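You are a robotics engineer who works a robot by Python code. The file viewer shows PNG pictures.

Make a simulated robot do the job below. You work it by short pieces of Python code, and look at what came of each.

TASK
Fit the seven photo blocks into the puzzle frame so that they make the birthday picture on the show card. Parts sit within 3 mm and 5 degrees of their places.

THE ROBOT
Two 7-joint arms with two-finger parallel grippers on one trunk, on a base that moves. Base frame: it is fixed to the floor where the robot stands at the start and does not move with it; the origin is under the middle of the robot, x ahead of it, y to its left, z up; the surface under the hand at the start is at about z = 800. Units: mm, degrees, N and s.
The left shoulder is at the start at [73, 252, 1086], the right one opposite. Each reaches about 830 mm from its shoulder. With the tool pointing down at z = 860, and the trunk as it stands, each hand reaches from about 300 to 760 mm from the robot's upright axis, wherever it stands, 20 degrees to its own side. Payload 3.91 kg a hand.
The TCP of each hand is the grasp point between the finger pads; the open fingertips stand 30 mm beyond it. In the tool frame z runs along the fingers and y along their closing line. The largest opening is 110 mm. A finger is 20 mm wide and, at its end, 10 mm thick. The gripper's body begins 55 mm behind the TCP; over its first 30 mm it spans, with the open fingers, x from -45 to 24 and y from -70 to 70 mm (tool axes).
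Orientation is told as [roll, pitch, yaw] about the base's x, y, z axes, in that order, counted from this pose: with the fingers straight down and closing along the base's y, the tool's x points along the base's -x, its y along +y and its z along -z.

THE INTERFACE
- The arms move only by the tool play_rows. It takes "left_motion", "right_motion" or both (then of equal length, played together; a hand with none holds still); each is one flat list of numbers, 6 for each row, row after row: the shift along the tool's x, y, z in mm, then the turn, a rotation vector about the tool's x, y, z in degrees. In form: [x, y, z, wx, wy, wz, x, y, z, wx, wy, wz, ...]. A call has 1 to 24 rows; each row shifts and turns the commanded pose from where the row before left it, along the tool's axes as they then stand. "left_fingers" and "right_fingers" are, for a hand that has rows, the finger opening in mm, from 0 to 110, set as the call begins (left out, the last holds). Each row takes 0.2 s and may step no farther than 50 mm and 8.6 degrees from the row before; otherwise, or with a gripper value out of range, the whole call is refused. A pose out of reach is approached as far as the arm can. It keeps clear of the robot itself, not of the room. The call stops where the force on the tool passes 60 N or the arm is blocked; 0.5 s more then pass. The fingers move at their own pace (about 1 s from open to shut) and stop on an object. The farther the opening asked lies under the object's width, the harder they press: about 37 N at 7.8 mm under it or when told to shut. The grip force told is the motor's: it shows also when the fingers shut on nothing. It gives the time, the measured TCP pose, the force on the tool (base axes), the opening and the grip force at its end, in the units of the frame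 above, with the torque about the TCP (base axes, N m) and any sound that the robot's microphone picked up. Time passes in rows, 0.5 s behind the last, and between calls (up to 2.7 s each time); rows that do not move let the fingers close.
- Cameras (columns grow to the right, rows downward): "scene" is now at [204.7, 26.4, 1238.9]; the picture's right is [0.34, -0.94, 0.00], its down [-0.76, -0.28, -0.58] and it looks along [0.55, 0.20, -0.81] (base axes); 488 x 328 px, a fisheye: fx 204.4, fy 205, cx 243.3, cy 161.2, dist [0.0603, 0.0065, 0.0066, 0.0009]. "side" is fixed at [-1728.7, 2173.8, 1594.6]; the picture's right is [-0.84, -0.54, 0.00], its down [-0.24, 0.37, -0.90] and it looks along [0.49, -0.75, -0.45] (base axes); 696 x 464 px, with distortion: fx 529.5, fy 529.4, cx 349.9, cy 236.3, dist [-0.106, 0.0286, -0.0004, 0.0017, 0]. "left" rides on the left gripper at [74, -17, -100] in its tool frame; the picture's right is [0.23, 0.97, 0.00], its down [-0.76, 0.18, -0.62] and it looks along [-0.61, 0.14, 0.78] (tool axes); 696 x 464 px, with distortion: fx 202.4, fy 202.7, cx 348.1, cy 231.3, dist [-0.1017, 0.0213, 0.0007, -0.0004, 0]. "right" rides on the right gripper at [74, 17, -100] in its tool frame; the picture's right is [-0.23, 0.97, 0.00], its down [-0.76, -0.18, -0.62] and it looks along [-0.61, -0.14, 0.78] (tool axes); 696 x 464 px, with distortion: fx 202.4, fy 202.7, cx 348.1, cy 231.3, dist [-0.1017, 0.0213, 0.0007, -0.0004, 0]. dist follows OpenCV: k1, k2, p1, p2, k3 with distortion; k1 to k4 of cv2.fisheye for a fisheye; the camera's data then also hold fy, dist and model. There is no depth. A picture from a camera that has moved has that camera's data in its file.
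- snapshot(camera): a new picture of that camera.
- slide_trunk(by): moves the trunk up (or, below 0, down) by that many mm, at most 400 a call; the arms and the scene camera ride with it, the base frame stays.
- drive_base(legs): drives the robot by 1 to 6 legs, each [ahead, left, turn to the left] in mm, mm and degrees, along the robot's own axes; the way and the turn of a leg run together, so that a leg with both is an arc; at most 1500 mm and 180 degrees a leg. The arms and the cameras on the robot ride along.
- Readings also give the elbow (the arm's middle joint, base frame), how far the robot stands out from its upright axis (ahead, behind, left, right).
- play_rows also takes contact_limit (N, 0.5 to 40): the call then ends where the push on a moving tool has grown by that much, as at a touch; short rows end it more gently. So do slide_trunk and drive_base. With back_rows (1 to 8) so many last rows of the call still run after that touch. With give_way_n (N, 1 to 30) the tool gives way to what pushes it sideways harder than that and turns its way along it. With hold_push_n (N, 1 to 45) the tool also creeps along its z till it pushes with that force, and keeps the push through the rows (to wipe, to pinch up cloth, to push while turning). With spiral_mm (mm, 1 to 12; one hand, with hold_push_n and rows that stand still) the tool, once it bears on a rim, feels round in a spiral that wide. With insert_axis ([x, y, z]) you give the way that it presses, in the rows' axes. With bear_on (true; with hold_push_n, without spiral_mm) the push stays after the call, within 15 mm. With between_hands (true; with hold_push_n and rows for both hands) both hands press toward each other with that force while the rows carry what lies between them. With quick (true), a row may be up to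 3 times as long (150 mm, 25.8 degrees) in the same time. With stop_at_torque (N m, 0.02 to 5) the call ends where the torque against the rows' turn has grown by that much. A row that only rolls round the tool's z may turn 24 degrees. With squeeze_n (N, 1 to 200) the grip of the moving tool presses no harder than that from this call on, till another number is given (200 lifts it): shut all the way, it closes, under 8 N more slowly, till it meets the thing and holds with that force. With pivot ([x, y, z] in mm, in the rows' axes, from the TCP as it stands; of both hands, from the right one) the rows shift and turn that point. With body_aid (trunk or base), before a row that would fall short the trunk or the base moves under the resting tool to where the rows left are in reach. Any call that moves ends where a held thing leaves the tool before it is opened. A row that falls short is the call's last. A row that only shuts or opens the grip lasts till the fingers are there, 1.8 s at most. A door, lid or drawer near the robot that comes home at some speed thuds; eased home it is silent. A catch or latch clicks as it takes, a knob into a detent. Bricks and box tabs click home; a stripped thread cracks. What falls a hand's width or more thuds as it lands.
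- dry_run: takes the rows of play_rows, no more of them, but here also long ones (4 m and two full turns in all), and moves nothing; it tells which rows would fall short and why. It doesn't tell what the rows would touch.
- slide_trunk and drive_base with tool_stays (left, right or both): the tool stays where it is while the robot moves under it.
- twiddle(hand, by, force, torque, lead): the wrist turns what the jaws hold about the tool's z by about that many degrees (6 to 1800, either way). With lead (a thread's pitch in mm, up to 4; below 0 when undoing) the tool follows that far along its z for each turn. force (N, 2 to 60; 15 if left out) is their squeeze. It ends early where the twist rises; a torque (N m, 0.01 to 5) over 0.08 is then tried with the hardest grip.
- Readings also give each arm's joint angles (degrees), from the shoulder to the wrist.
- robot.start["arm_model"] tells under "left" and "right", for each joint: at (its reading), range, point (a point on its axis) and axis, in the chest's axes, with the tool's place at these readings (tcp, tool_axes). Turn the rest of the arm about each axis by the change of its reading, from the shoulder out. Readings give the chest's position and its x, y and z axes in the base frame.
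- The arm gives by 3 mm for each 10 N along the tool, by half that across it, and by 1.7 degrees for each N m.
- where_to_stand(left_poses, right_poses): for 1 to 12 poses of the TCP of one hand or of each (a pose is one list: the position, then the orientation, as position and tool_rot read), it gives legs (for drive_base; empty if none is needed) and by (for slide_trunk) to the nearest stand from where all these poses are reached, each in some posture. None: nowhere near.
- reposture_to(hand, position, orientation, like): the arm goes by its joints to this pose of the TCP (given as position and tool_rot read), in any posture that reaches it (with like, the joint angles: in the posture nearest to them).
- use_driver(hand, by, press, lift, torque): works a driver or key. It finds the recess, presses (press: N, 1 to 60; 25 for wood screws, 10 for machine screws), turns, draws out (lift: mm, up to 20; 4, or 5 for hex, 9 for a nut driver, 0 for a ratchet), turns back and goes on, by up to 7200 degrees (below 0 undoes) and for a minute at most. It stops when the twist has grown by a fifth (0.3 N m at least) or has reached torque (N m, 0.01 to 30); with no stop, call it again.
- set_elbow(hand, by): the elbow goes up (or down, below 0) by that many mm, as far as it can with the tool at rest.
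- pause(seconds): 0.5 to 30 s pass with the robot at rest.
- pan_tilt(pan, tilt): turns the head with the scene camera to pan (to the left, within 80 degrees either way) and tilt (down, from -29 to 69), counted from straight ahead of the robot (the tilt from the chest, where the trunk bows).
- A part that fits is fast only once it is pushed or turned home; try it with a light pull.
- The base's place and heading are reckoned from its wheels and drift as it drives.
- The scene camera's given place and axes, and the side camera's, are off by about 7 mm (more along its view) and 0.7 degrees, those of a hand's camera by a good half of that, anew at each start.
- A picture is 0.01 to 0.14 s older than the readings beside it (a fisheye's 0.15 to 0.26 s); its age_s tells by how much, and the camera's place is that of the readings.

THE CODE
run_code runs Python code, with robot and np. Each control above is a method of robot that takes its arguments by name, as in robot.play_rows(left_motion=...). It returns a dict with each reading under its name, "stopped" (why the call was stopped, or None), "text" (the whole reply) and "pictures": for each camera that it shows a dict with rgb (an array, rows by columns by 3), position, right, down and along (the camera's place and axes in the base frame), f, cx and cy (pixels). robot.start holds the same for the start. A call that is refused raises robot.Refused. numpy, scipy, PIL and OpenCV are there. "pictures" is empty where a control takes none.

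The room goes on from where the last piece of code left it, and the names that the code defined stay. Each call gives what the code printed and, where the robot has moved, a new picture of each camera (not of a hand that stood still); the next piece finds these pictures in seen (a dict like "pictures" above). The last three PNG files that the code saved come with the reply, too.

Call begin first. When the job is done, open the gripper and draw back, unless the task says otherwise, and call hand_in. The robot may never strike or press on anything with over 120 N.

Request:
begin()

```text
The code runs in /workdir/runs/start0.
clock: 0.0
left_position: [373.8, 216.6, 1123.3]
left_tool_rot: [0.0, 0.0, 0.1]
left_wrist_force: [0.4, 0.5, 0.1]
left_moment: [0.0, 0.0, -0.01]
left_width: 109.9
left_grasp_force: 0.0
left_joint angles: [6.3, 135.3, 55.1, 118.7, 135.0, -86.6, 58.4]
left_elbow: [194.5, 468.8, 1308.1]
right_position: [361.9, -53.1, 1088.7]
right_tool_rot: [0.2, 0.0, -0.1]
right_wrist_force: [0.3, 0.4, 1.0]
right_moment: [0.0, -0.01, 0.02]
right_width: 110.0
right_grasp_force: 0.0
right_joint angles: [129.6, 18.4, -63.0, 113.9, -68.9, 112.9, -78.1]
right_elbow: [389.9, -332.2, 1151.0]
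trunk travel left (down, up): [-350.0, 164.0]
robot x, y, heading: [-0.3, -1.8, -0.1]
stands out: [458.0, 306.0, 545.0, 400.0]
chest position: [56.2, 0.8, 1095.5]
chest axes: [[0.8595, 0.0, -0.5112], [0.0, 1.0, 0.0], [0.5112, 0.0, 0.8595]]
head pan, tilt: [20.0, 54.4]
at 0 s; pictures: scene, right, left, side
```

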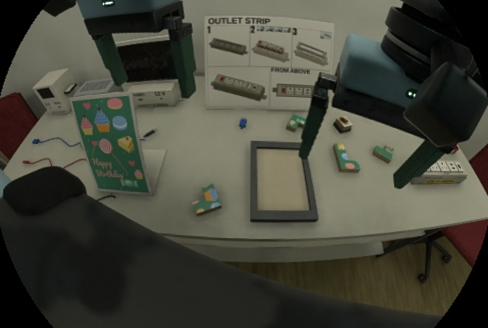

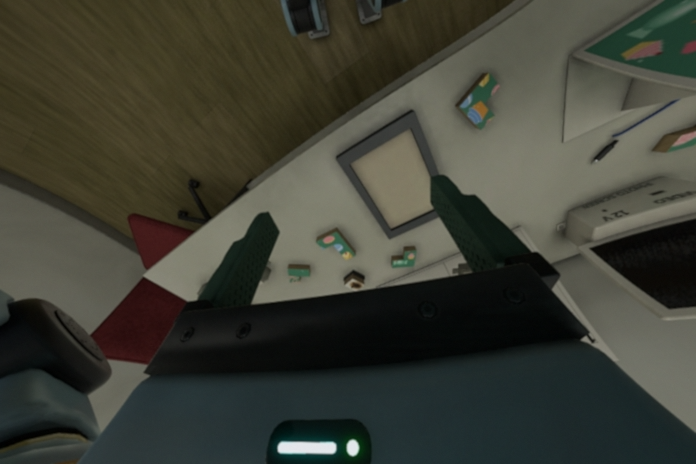

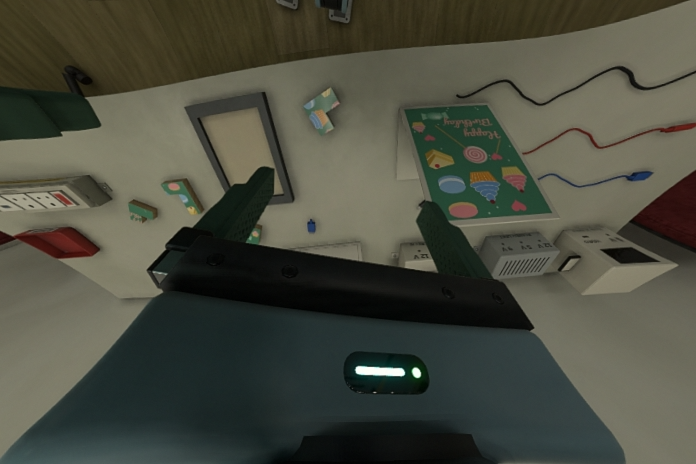

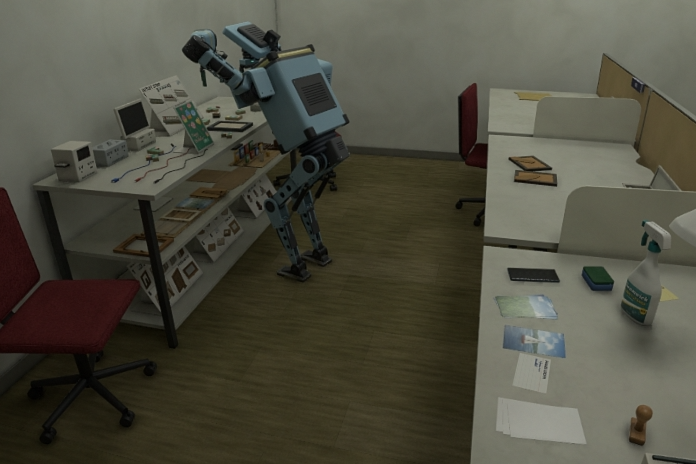

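```python
import cv2, os, json
from PIL import Image
print(robot.start.keys())
P=robot.start['pictures']
for k,v in P.items():
    print(k,{a:(b if a!='rgb' else b.shape) for a,b in v.items()})
print(robot.start['arm_model'])
print(robot.start['text'])
def save(name,img,scale=1):
    im=img
    if scale!=1: im=cv2.resize(img,None,fx=scale,fy=scale,interpolation=cv2.INTER_CUBIC)
    Image.fromarray(im.astype(np.uint8)).save(name)
save('a.png',P['scene']['rgb'],3)
save('b.png',P['side']['rgb'][20:260,20:340],4)
save('c.png',P['right']['rgb'][0:320,220:696],3)
```

```text
dict_keys(['stopped', 'text', 'clock', 'left_position', 'left_tool_rot', 'left_wrist_force', 'left_moment', 'left_width', 'left_grasp_force', 'left_joint angles', 'left_elbow', 'right_position', 'right_tool_rot', 'right_wrist_force', 'right_moment', 'right_width', 'right_grasp_force', 'right_joint angles', 'right_elbow', 'trunk travel left (down, up)', 'robot x, y, heading', 'stands out', 'chest position', 'chest axes', 'head pan, tilt', 'pictures', 'arm_model'])
scene {'position': array([ 204.7,   26.4, 1238.9]), 'right': array([ 0.3416, -0.9398,  0.    ]), 'down': array([-0.7639, -0.2777, -0.5825]), 'along': array([ 0.5475,  0.199 , -0.8128]), 'f': 204.4, 'cx': 243.3, 'cy': 161.2, 'fy': 205.0, 'dist': array([0.0603, 0.0065, 0.0066, 0.0009]), 'model': 'fisheye', 'age_s': 0.211, 'rgb': (328, 488, 3)}
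right {'position': array([ 287.6,  -37.2, 1189.6]), 'right': array([ 2.277e-01,  9.738e-01, -2.000e-04]), 'down': array([ 0.762 , -0.178 ,  0.6225]), 'along': array([ 0.6062, -0.1419, -0.7825]), 'f': 202.4, 'cx': 348.1, 'cy': 231.3, 'fy': 202.7, 'dist': array([-0.1017,  0.0213,  0.0007, -0.0004,  0.    ]), 'model': 'radial', 'age_s': 0.03, 'rgb': (464, 696, 3)}
left {'position': array([ 300.2,  199.7, 1225. ]), 'right': array([-2.286e-01,  9.735e-01, -2.000e-04]), 'down': array([0.7614, 0.1788, 0.6231]), 'along': array([ 0.6067,  0.1423, -0.7822]), 'f': 202.4, 'cx': 348.1, 'cy': 231.3, 'fy': 202.7, 'dist': array([-0.1017,  0.0213,  0.0007, -0.0004,  0.    ]), 'model': 'radial', 'age_s': 0.015, 'rgb': (464, 696, 3)}
side {'position': array([-1728.7,  2173.8,  1594.6]), 'right': array([-0.8405, -0.5418,  0.    ]), 'down': array([-0.2411,  0.3741, -0.8955]), 'along': array([ 0.4852, -0.7527, -0.4451]), 'f': 529.5, 'cx': 349.9, 'cy': 236.3, 'fy': 529.4, 'dist': array([-0.106 ,  0.0286, -0.0004,  0.0017,  0.    ]), 'model': 'radial', 'age_s': 0.035, 'rgb': (464, 696, 3)}
{'left': {'at': [6.31, 135.34, 55.13, 118.73, 135.03, -86.62, 58.4], 'range': [[-66.0, 170.0], [-23.0, 147.0], [-147.0, 147.0], [2.0, 144.0], [-164.0, 164.0], [-115.0, 115.0], [-172.0, 172.0]], 'point': [[20.0, 182.0, 0.0], [20.0, 252.0, 0.0], [12.2, 322.2, 70.6], [9.1, 468.4, 254.4], [61.6, 395.0, 303.6], [161.9, 217.5, 349.1], [190.0, 217.5, 301.8]], 'axis': [[0.0, -1.0, 0.0], [0.9939, 0.0, 0.11], [0.0782, -0.7029, -0.707], [0.8596, 0.4067, -0.3092], [-0.4803, 0.8496, -0.218], [-0.7312, -0.5251, -0.4355], [-0.5119, 0.0003, 0.8591]], 'slides': [False, False, False, False, False, False, False], 'tcp': [259.2, 217.4, 185.9], 'tool_axes': [[-0.8591, -0.0014, -0.5119], [-0.0011, 1.0, -0.001], [0.5119, -0.0003, -0.8591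]]}, 'right': {'at': [129.6, 18.4, -63.04, 113.87, -68.86, 112.91, -78.1], 'range': [[-66.0, 170.0], [-23.0, 147.0], [-147.0, 147.0], [2.0, 144.0], [-164.0, 164.0], [-115.0, 115.0], [-172.0, 172.0]], 'point': [[20.0, -182.0, 0.0], [20.0, -252.0, 0.0], [93.0, -283.5, 60.4], [261.1, -331.7, 217.1], [244.8, -241.5, 263.6], [169.1, -53.3, 313.5], [197.3, -53.2, 266.2]], 'axis': [[0.0, -1.0, 0.0], [0.6374, 0.0, -0.7705], [0.7311, -0.3157, 0.6048], [-0.6784, -0.4302, 0.5955], [-0.3619, 0.9011, 0.2387], [-0.841, -0.2051, -0.5007], [0.5114, 0.001, -0.8593]], 'slides': [False, False, False, False, False, False, False], 'tcp': [266.3, -53.1, 150.2], 'tool_axes': [[-0.8593, 0.0012, -0.5114], [0.0005, 1.0, 0.0015], [0.5114, 0.001, -0.8593]]}}
clock: 0.0
left_position: [373.8, 216.6, 1123.3]
left_tool_rot: [0.0, 0.0, 0.1]
left_wrist_force: [0.4, 0.5, 0.1]
left_moment: [0.0, 0.0, -0.01]
left_width: 109.9
left_grasp_force: 0.0
left_joint angles: [6.3, 135.3, 55.1, 118.7, 135.0, -86.6, 58.4]
left_elbow: [194.5, 468.8, 1308.1]
right_position: [361.9, -53.1, 1088.7]
right_tool_rot: [0.2, 0.0, -0.1]
right_wrist_force: [0.3, 0.4, 1.0]
right_moment: [0.0, -0.01, 0.02]
right_width: 110.0
right_grasp_force: 0.0
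right_joint angles: [129.6, 18.4, -63.0, 113.9, -68.9, 112.9, -78.1]
right_elbow: [389.9, -332.2, 1151.0]
trunk travel left (down, up): [-350.0, 164.0]
robot x, y, heading: [-0.3, -1.8, -0.1]
stands out: [458.0, 306.0, 545.0, 400.0]
chest position: [56.2, 0.8, 1095.5]
chest axes: [[0.8595, 0.0, -0.5112], [0.0, 1.0, 0.0], [0.5112, 0.0, 0.8595]]
head pan, tilt: [20.0, 54.4]
at 0 s; pictures: a.png, b.png, c.png
```

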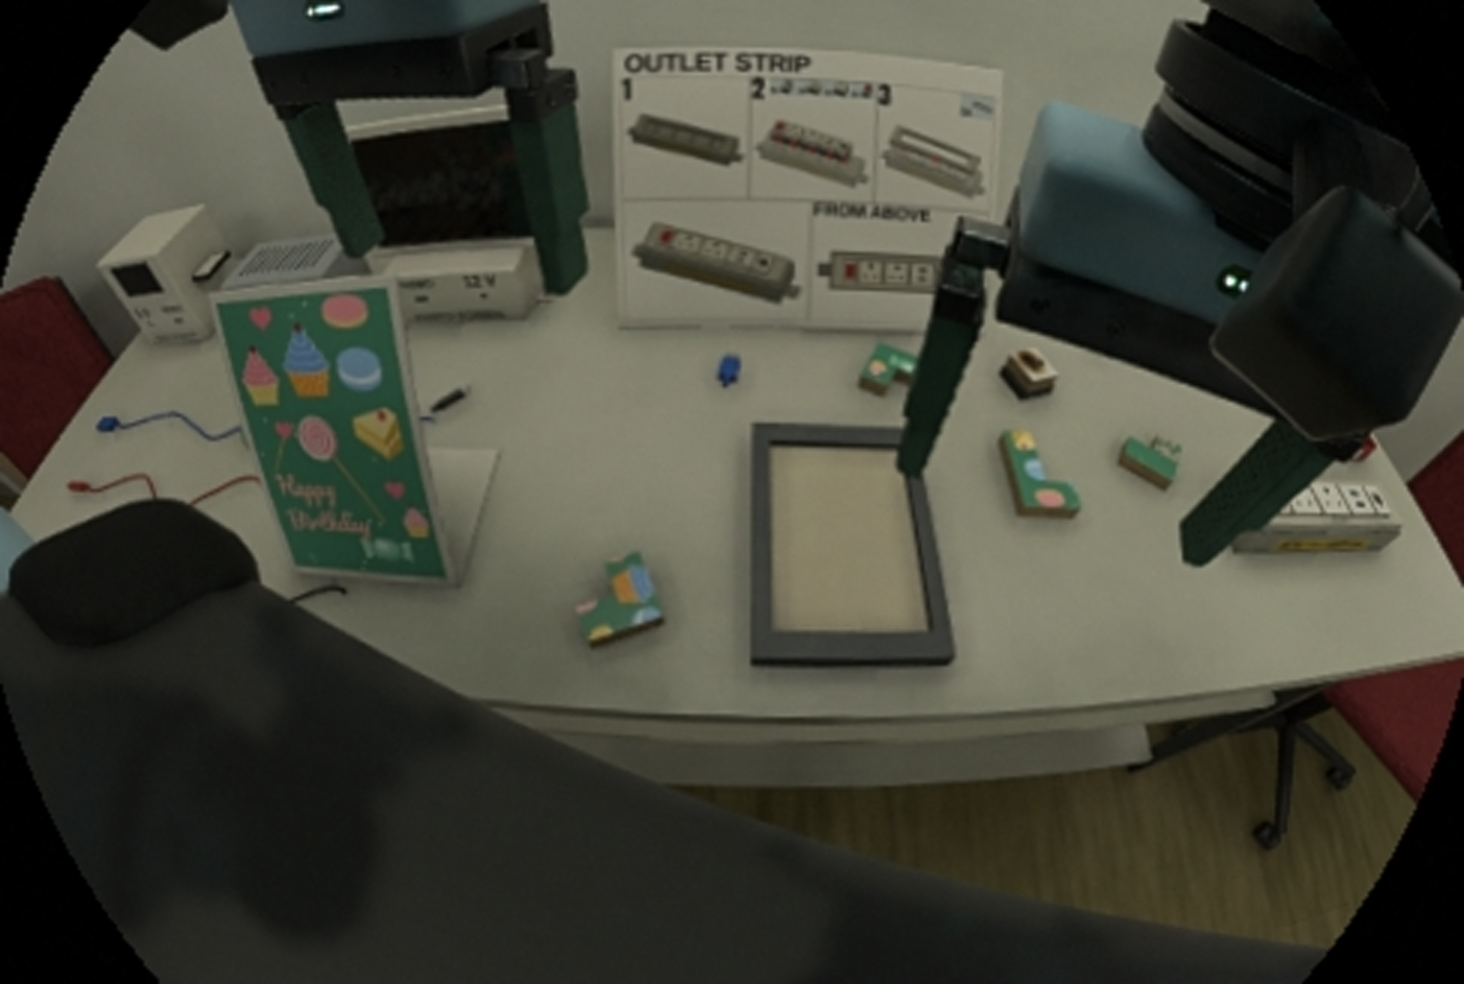

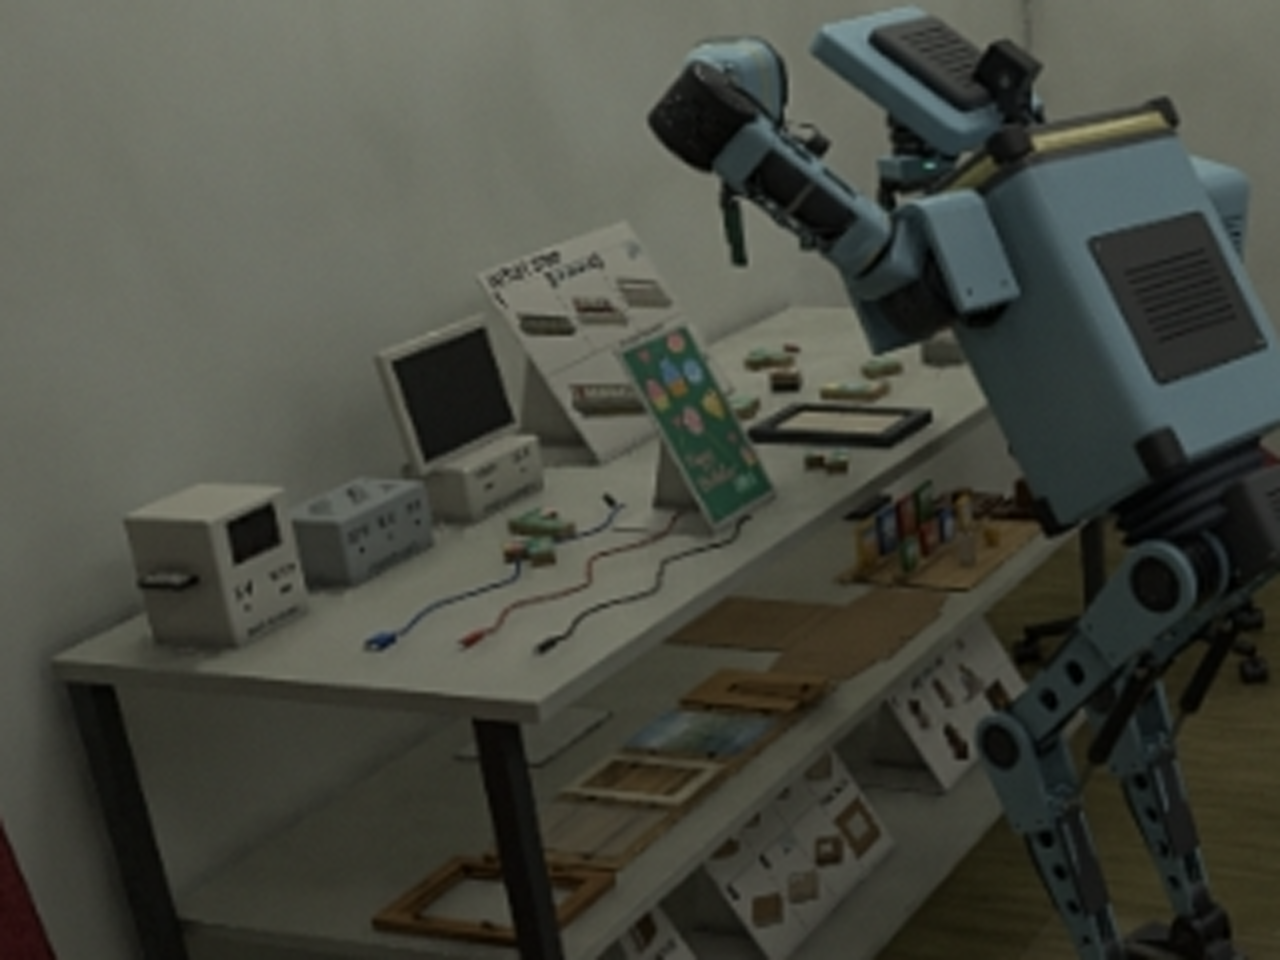

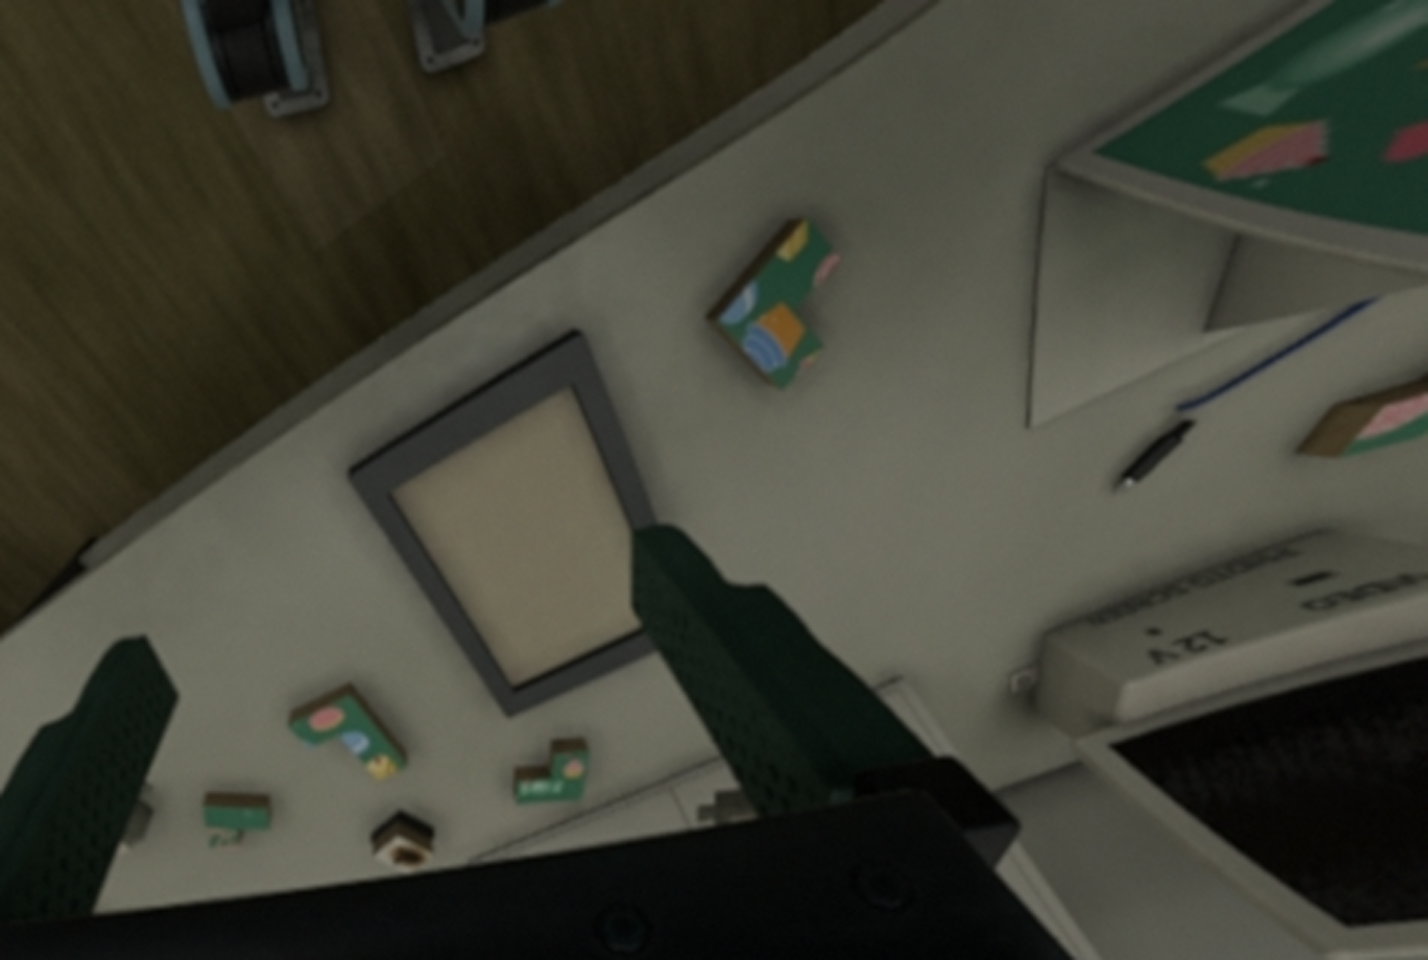

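```python
from scipy.spatial.transform import Rotation as Rot
def camR(c): return np.array([c['right'],c['down'],c['along']],float)
def proj(c,X):
    X=np.asarray(X,float); sh=X.shape[:-1]
    p=(X.reshape(-1,3)-np.array(c['position']))@camR(c).T
    d=np.array(c['dist'])
    if c['model']=='fisheye':
        r=np.hypot(p[:,0],p[:,1]); th=np.arctan2(r,p[:,2])
        thd=th*(1+d[0]*th**2+d[1]*th**4+d[2]*th**6+d[3]*th**8)
        x=thd*p[:,0]/np.maximum(r,1e-9); y=thd*p[:,1]/np.maximum(r,1e-9)
        bad=th>1.4
    else:
        z=np.maximum(p[:,2],1e-6)
        a=p[:,0]/z;b=p[:,1]/z;r2=a*a+b*b
        k=1+d[0]*r2+d[1]*r2*r2+d[4]*r2**3
        x=a*k+2*d[2]*a*b+d[3]*(r2+2*a*a); y=b*k+d[2]*(r2+2*b*b)+2*d[3]*a*b
        bad=(p[:,2]<1)|(r2>7)
    uv=np.stack([c['f']*x+c['cx'],c['fy']*y+c['cy']],-1)
    uv[bad]=-1000
    return uv.reshape(sh+(2,))
def ray(c,uv):
    uv=np.asarray(uv,float).reshape(-1,2)
    K=np.array([[c['f'],0,c['cx']],[0,c['fy'],c['cy']],[0,0,1]])
    if c['model']=='fisheye':
        n=cv2.fisheye.undistortPoints(uv.reshape(-1,1,2),K,np.array(c['dist'])).reshape(-1,2)
    else:
        n=cv2.undistortPointsIter(uv.reshape(-1,1,2),K,np.array(c['dist']),None,None,(cv2.TERM_CRITERIA_COUNT|cv2.TERM_CRITERIA_EPS,100,1e-9)).reshape(-1,2)
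    d=np.c_[n,np.ones(len(n))]@camR(c)
    return d/np.linalg.norm(d,axis=1,keepdims=True)
def onz(c,uv,z):
    d=ray(c,uv);o=np.array(c['position'])
    t=(z-o[2])/d[:,2]
    return o+d*t[:,None]
def ortho(c,x0,x1,y0,y1,z,s=2,grid=50,gain=1.3):
    # picture up = +x, picture left = +y
    xs=x1-(np.arange(int((x1-x0)*s))+.5)/s; ys=y1-(np.arange(int((y1-y0)*s))+.5)/s
    X,Y=np.meshgrid(xs,ys,indexing='ij')
    uv=proj(c,np.stack([X,Y,np.full_like(X,z)],-1)).astype(np.float32)
    im=cv2.remap(c['rgb'],uv[...,0],uv[...,1],cv2.INTER_CUBIC)
    im=np.clip(im*gain,0,255).astype(np.uint8)
    if grid:
        im=im.copy()
        for x in range(int(np.ceil(x0/grid))*grid,int(x1)+1,grid):
            r=int((x1-x)*s); cv2.putText(im,str(x),(2,r-2),0,.45,(255,255,0),1)
            for y in range(int(np.ceil(y0/grid))*grid,int(y1)+1,grid):
                cc=int((y1-y)*s); cv2.drawMarker(im,(cc,r),(255,255,0),cv2.MARKER_CROSS,7,1)
        for y in range(int(np.ceil(y0/grid))*grid,int(y1)+1,grid):
            cc=int((y1-y)*s); cv2.putText(im,str(y),(cc+2,12),0,.45,(255,255,0),1)
    return im
save('a.png',ortho(P['scene'],150,900,-500,700,800,1.2))
save('b.png',ortho(P['right'],150,900,-500,700,800,1.2))
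save('c.png',ortho(P['left'],150,900,-500,700,800,1.2))
```

```text
at 0 s; pictures: a.png, b.png, c.png
```

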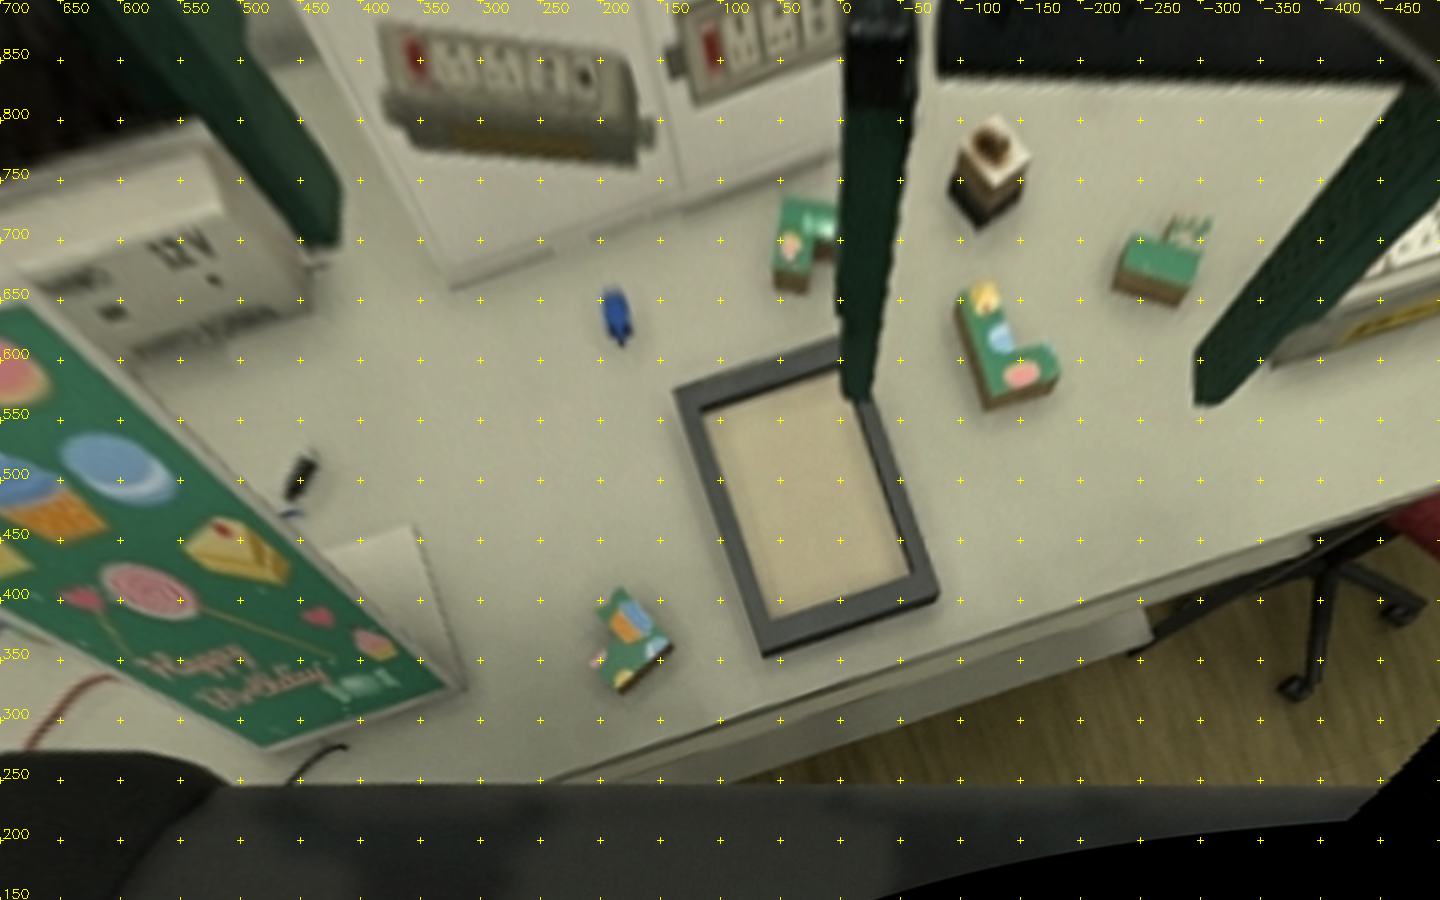

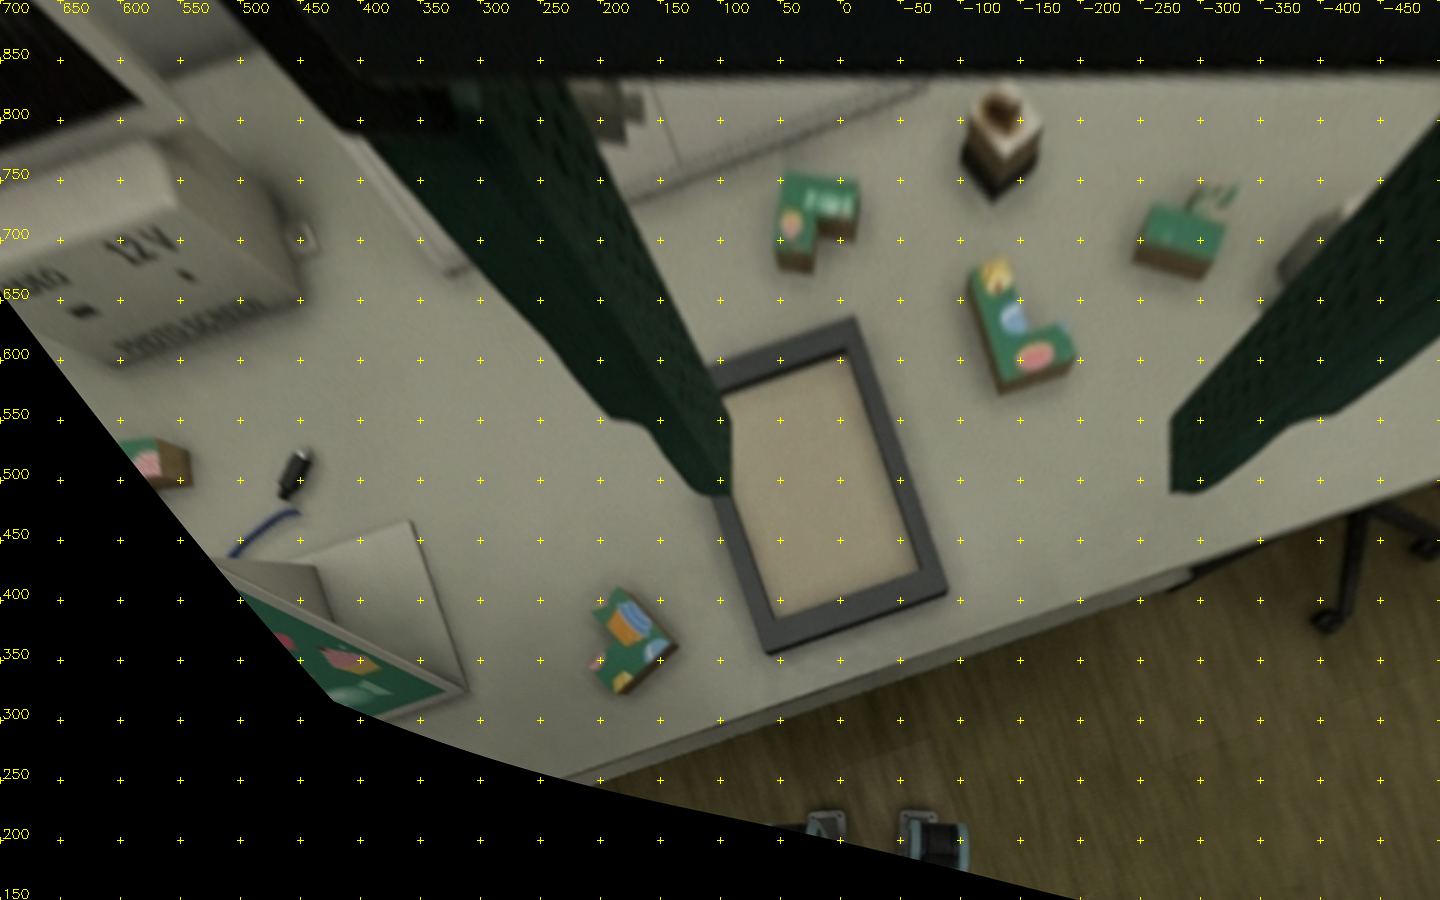

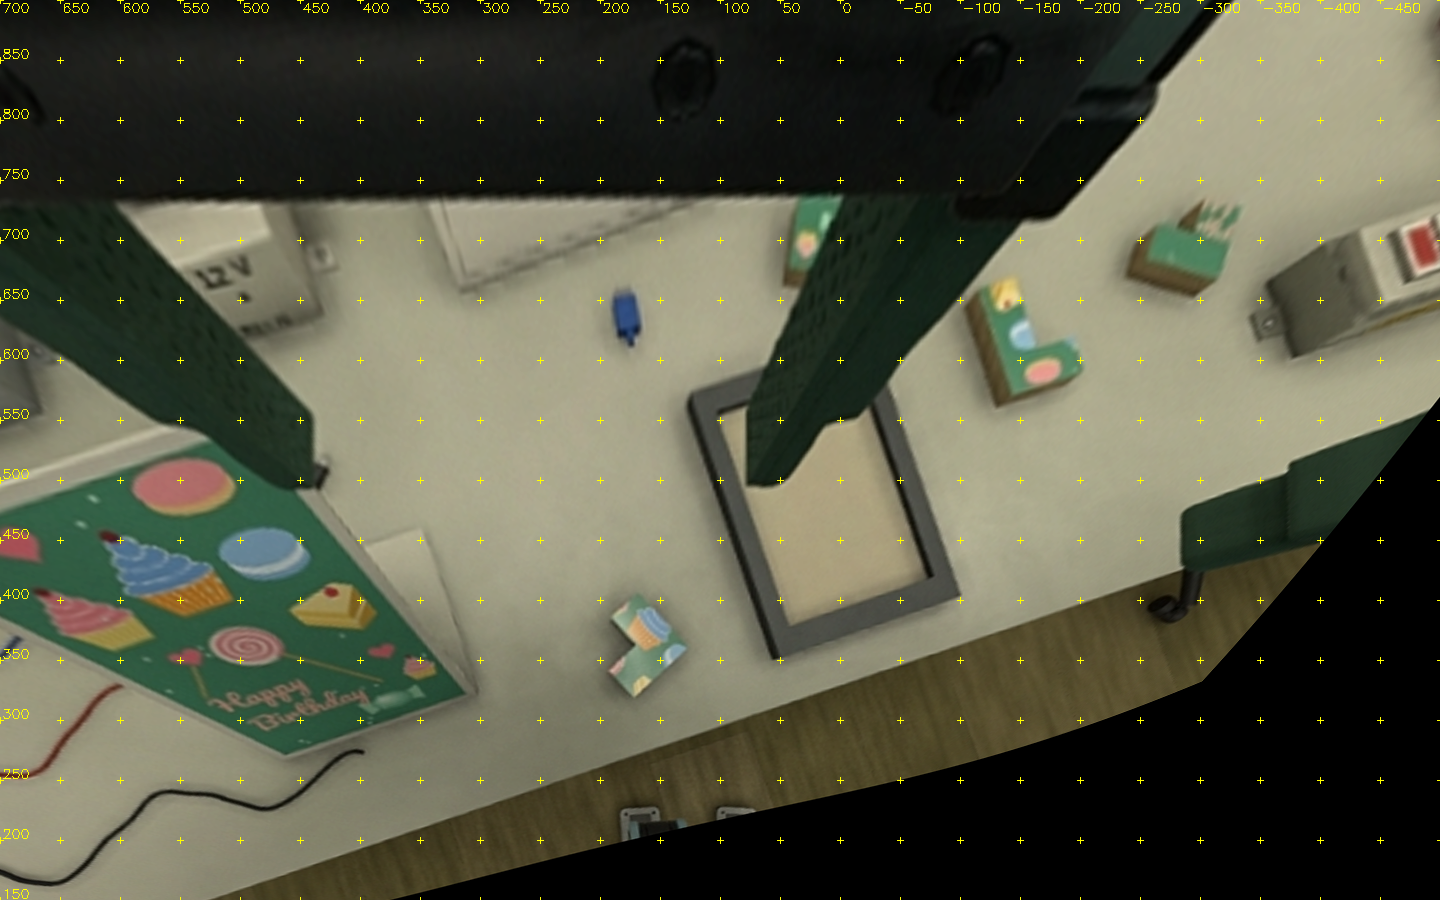

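```python
R0=np.diag([-1.,1,-1])
def RPY(r): return Rot.from_euler('xyz',r,degrees=True).as_matrix()@R0
def toRPY(R): return Rot.from_matrix(R@R0.T).as_euler('xyz',degrees=True)
state=dict(robot.start)
def upd(r):
    for k,v in r.items():
        if k not in('pictures',): state[k]=v
    return r
def snap(cam):
    r=robot.snapshot(camera=cam); upd(r)
    return r['pictures'][cam]
r=upd(robot.pan_tilt(pan=-30,tilt=25)); print(r['text']); c1=snap('scene')
r=upd(robot.pan_tilt(pan=55,tilt=25)); c2=snap('scene')
r=upd(robot.pan_tilt(pan=15,tilt=30)); c3=snap('scene')
save('a.png',c1['rgb'],3);save('b.png',c2['rgb'],3);save('c.png',c3['rgb'],3)
for c in(c1,c2,c3):print(c['position'],c['along'])
```

```text
clock: 1.6
left_position: [373.8, 216.7, 1123.3]
left_tool_rot: [0.0, 0.0, 0.1]
left_wrist_force: [-0.6, 1.5, 0.5]
left_moment: [0.0, -0.02, -0.01]
left_width: 109.9
left_grasp_force: 0.1
left_joint angles: [6.3, 135.3, 55.1, 118.7, 135.0, -86.6, 58.4]
left_elbow: [194.5, 468.8, 1308.1]
right_position: [361.9, -53.1, 1088.7]
right_tool_rot: [0.2, 0.0, -0.1]
right_wrist_force: [0.0, -0.5, 0.5]
right_moment: [-0.01, 0.02, -0.04]
right_width: 110.0
right_grasp_force: 0.0
right_joint angles: [129.6, 18.4, -63.0, 113.9, -68.9, 112.9, -78.1]
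right_elbow: [389.9, -332.2, 1151.0]
trunk travel left (down, up): [-350.0, 164.0]
robot x, y, heading: [-0.3, -1.8, -0.1]
stands out: [458.0, 306.0, 545.0, 400.0]
chest position: [56.2, 0.8, 1095.5]
chest axes: [[0.8595, 0.0, -0.5112], [0.0, 1.0, 0.0], [0.5112, 0.0, 0.8595]]
head pan, tilt: [-29.9, 25.0]
[ 218.1  -49.7 1285.3] [ 0.7857 -0.452  -0.4224]
[ 189.    81.4 1285.3] [ 0.5205  0.7417 -0.4229]
[ 225.9   25.4 1276.7] [ 0.8357  0.2257 -0.5006]
at 5 s; pictures: scene, side, a.png, b.png, c.png
```

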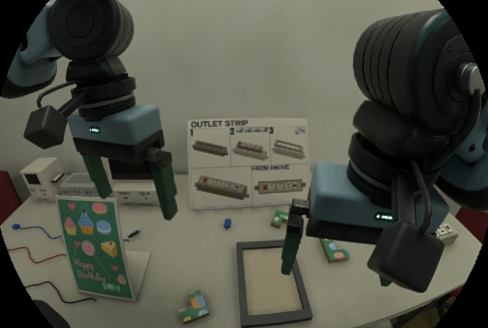

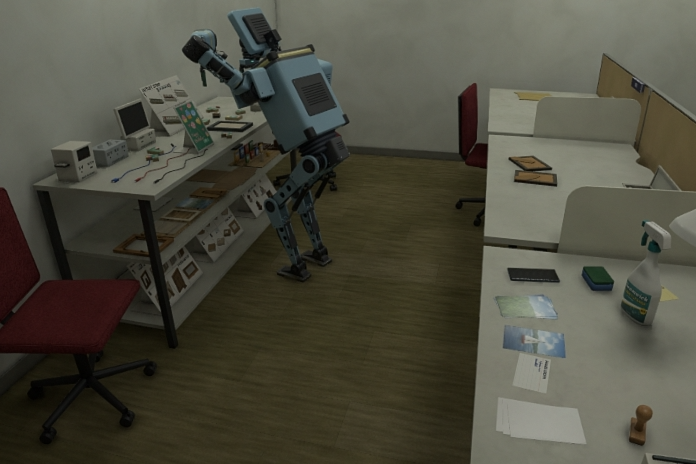

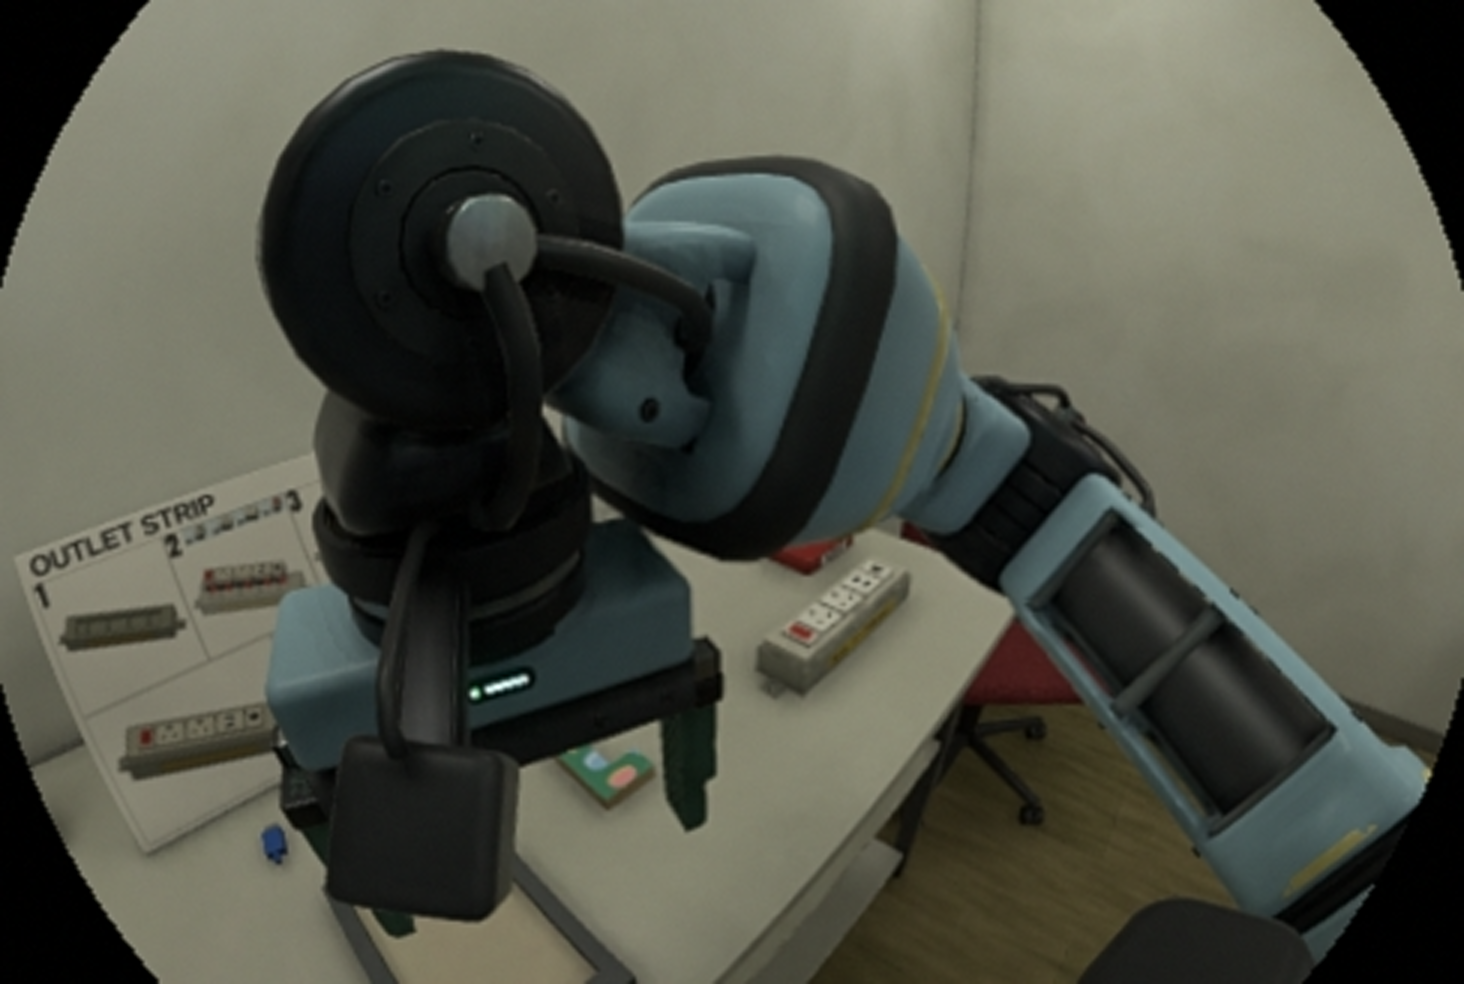

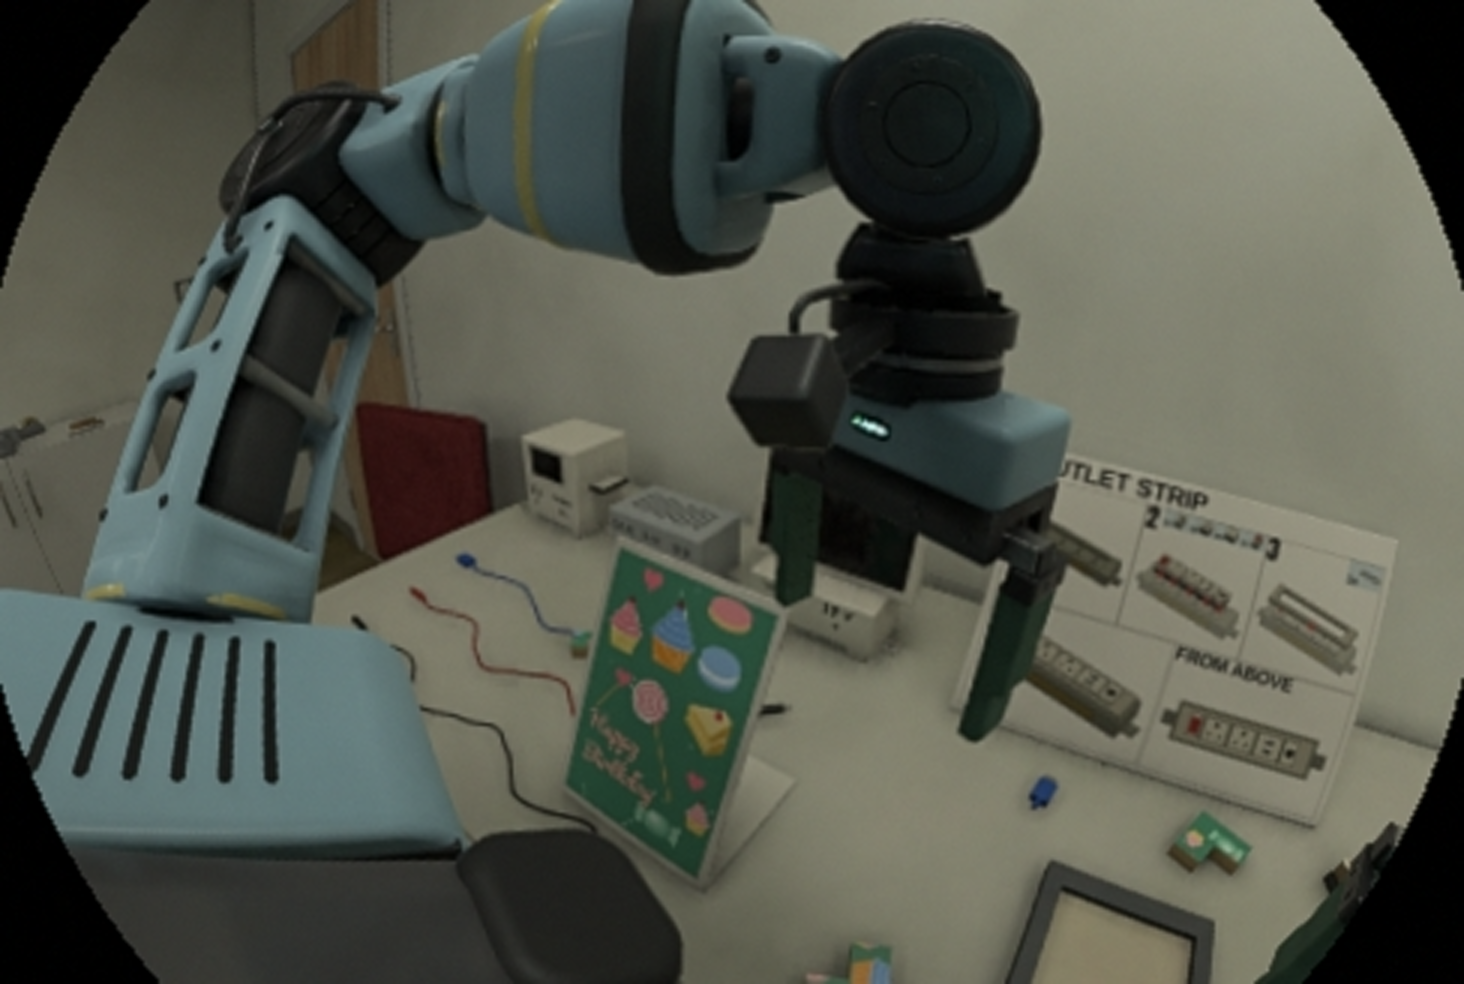

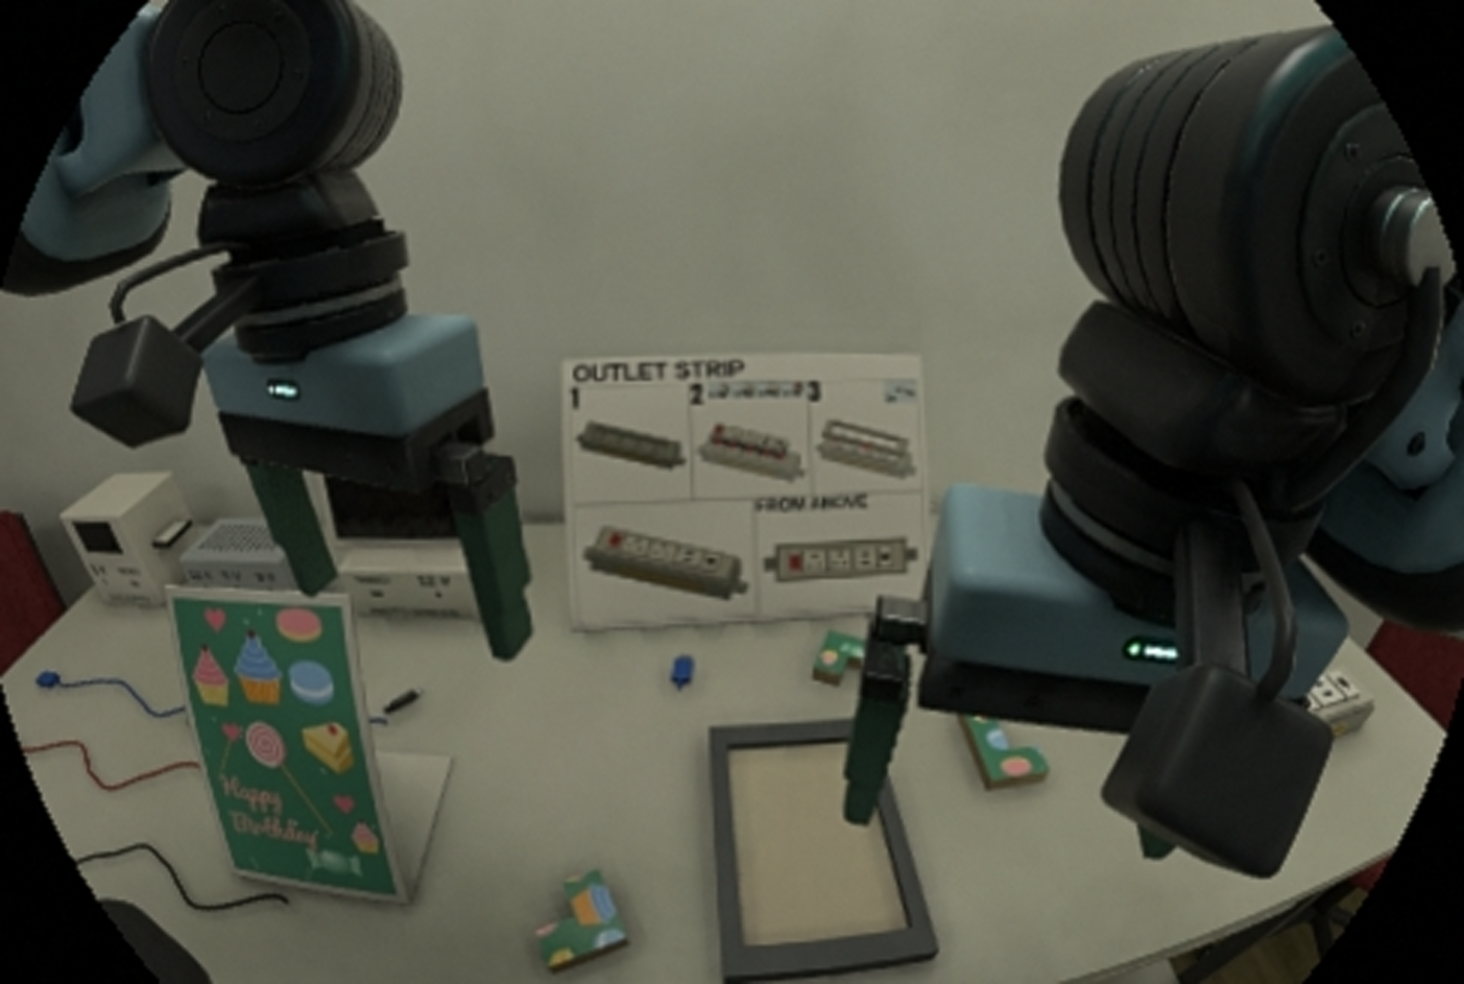

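```python
def tri(obs):
    A=np.zeros((3,3));b=np.zeros(3);L=[]
    for c,uv in obs:
        d=ray(c,uv)[0];o=np.array(c['position']);M=np.eye(3)-np.outer(d,d);A+=M;b+=M@o;L.append((o,M))
    X=np.linalg.solve(A,b)
    return X.round(1),[round(float(np.linalg.norm(M@(X-o))),1) for o,M in L]
u3=lambda a,b:((a+.5)/3-.5,(b+.5)/3-.5)
us=lambda a,b:((a+.5)/4-.5+20,(b+.5)/4-.5+20)
print('TL',tri([(P['scene'],u3(212,292)),(c3,u3(168,588)),(P['left'],(558,218)),(c2,u3(618,537)),(P['side'],us(615,352))]))
print('TR',tri([(P['scene'],u3(397,277)),(c3,u3(350,594)),(c2,u3(785,607)),(P['side'],us(690,322))]))
print('BL',tri([(P['scene'],u3(295,578)),(c3,u3(233,874)),(P['left'],(487,103)),(P['side'],us(716,532))]))
print('BR',tri([(P['scene'],u3(455,585)),(c3,u3(408,903)),(P['left'],(399,107)),(P['side'],us(775,497))]))
print('poster TL',tri([(P['scene'],u3(612,48)),(c3,u3(563,358)),(P['side'],us(477,274))]))
print('poster TR',tri([(P['scene'],u3(1003,70)),(c3,u3(920,354)),(P['side'],us(627,222))]))
print('poster BL',tri([(P['scene'],u3(617,328)),(c3,u3(572,630)),(P['side'],us(597,462))]))
for n,uv in dict(a=(540,522),b=(528,548),c=(768,357),d=(852,388),e=(882,368),f=(827,458),g=(787,378)).items():
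    print(n,onz(P['side'],us(*uv),818).round())
def pose(h): return np.array(state[h+'_position'],float),RPY(state[h+'_tool_rot'])
def rows_between(p0,R0_,p1,R1,step=40,ang=7.5,n=None):
    rv=Rot.from_matrix(R0_.T@R1).as_rotvec()
    if n is None: n=max(1,int(np.ceil(np.linalg.norm(p1-p0)/step)),int(np.ceil(np.degrees(np.linalg.norm(rv))/ang)))
    rows=[];R=R0_.copy();dR=Rot.from_rotvec(rv/n).as_matrix()
    for i in range(n):
        rows.append(list(R.T@((p1-p0)/n))+list(np.degrees(rv/n))); R=R@dR
    return rows
def flat(rows): return [float(round(x,4)) for r in rows for x in r]
def dry(h,p,rpy):
    p0,Ra=pose(h); rows=rows_between(p0,Ra,np.array(p,float),RPY(rpy))
    if len(rows)>24: rows=rows_between(p0,Ra,np.array(p,float),RPY(rpy),n=24)
    return robot.dry_run(**{h+'_motion':flat(rows)})
print(dry('right',[480,-120,1000],[0,20,19])['text'])
print(dry('left',[480,520,1100],[0,20,19])['text'])
```

```text
TL (array([ 371.5,  501.4, 1030.1]), [6.1, 3.8, 4.9, 4.8, 0.9])
TR (array([ 422.3,  338.7, 1032. ]), [4.3, 4.2, 5.7, 2.2])
BL (array([267.2, 464.3, 808.2]), [2.2, 5.3, 6.5, 2.3])
BR (array([322.5, 308.2, 806. ]), [2.6, 2.5, 7.9, 4.2])
poster TL (array([ 802.9,  375.7, 1064.2]), [2.6, 1.7, 1.1])
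poster TR (array([ 951.3,  -15.4, 1059.1]), [5.1, 2.2, 5.7])
poster BL (array([657.7, 326.6, 804.9]), [3.7, 2.2, 5.8])
a [[473. 574. 818.]]
b [[398. 652. 818.]]
c [[ 900. -227.  818.]]
d [[ 625. -141.  818.]]
e [[ 679. -264.  818.]]
f [[368. 170. 818.]]
g [[ 763. -137.  818.]]
every row is in reach
every row is in reach
at 5 s; pictures: scene, side
```

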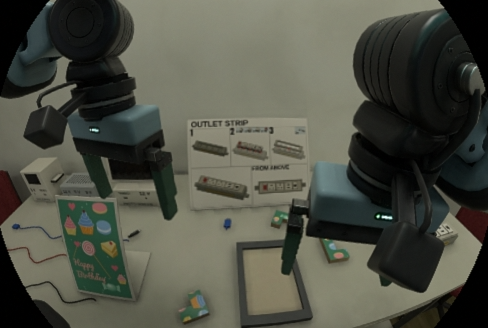

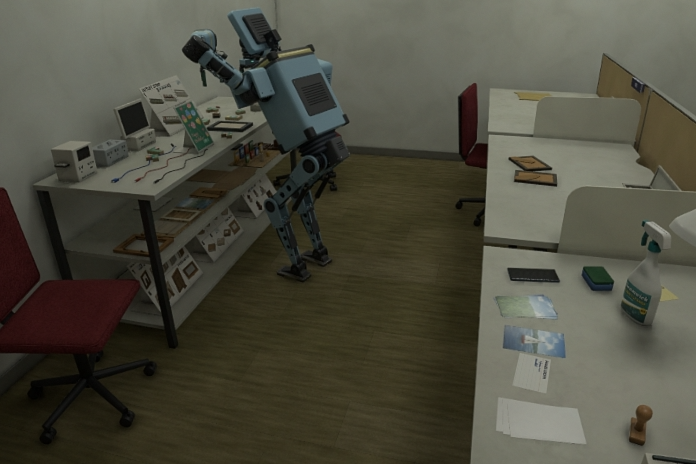

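```python
def brief(r,h=None):
    for hh in ([h] if h else ['left','right']):
        print(hh,'p',r[hh+'_position'],'rot',r[hh+'_tool_rot'],'F',r[hh+'_wrist_force'],'w',r[hh+'_width'],'g',r[hh+'_grasp_force'],'J',r[hh+'_joint angles'])
    if r['stopped']: print('STOPPED',r['stopped'])
    known=('clock','left_','right_','trunk travel','robot x','stands out','chest ','head pan')
    ex=[l for l in r['text'].split('\n') if l.strip() and not l.startswith(known)]
    if ex: print('  >>',ex)
def move(h,p,rpy=None,R=None,fingers=None,step=40,ang=7.5,check=True,quiet=False,settle=0,**kw):
    p0,Ra=pose(h); p=np.array(p,float)
    R1=R if R is not None else (RPY(rpy) if rpy is not None else Ra)
    rows=rows_between(p0,Ra,p,R1,step,ang)+[[0]*6]*settle
    if check:
        rr=rows if len(rows)<=24 else rows_between(p0,Ra,p,R1,n=24)
        t=robot.dry_run(**{h+'_motion':flat(rr)})['text']
        if 'every row is in reach' not in t:
            print('DRY:',t); raise RuntimeError('not in reach')
    for i in range(0,len(rows),24):
        a={h+'_motion':flat(rows[i:i+24])}
        if fingers is not None: a[h+'_fingers']=fingers
        r=upd(robot.play_rows(**a,**kw))
        if r['stopped']: break
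    if not quiet or r['stopped']: brief(r,h)
    return r
r=move('right',[560,-150,980],[0,20,0])
cr=snap('right')
r=move('left',[420,540,1120],[0,15,19])
cl=snap('left')
save('a.png',cr['rgb'],2);save('b.png',cl['rgb'],2)
```

```text
right p [558.5, -150.8, 980.6] rot [0.0, 20.0, 0.1] F [-0.1, 0.4, -0.5] w 110.0 g 0.1 J [131.5, 22.1, -95.9, 68.2, -65.3, 105.9, -131.9]
  >> ["right joints allow a turn about the tool's z of: [320.0, -40.0]"]
left p [421.5, 540.6, 1120.3] rot [-0.1, 15.4, 19.2] F [0.5, 0.2, 0.5] w 109.9 g 0.0 J [12.6, 126.2, 15.7, 74.9, 129.0, -107.9, 16.7]
  >> ["left joints allow a turn about the tool's z of: [190.0, -170.0]"]
at 9 s; pictures: scene, right, left, side, a.png, b.png
```

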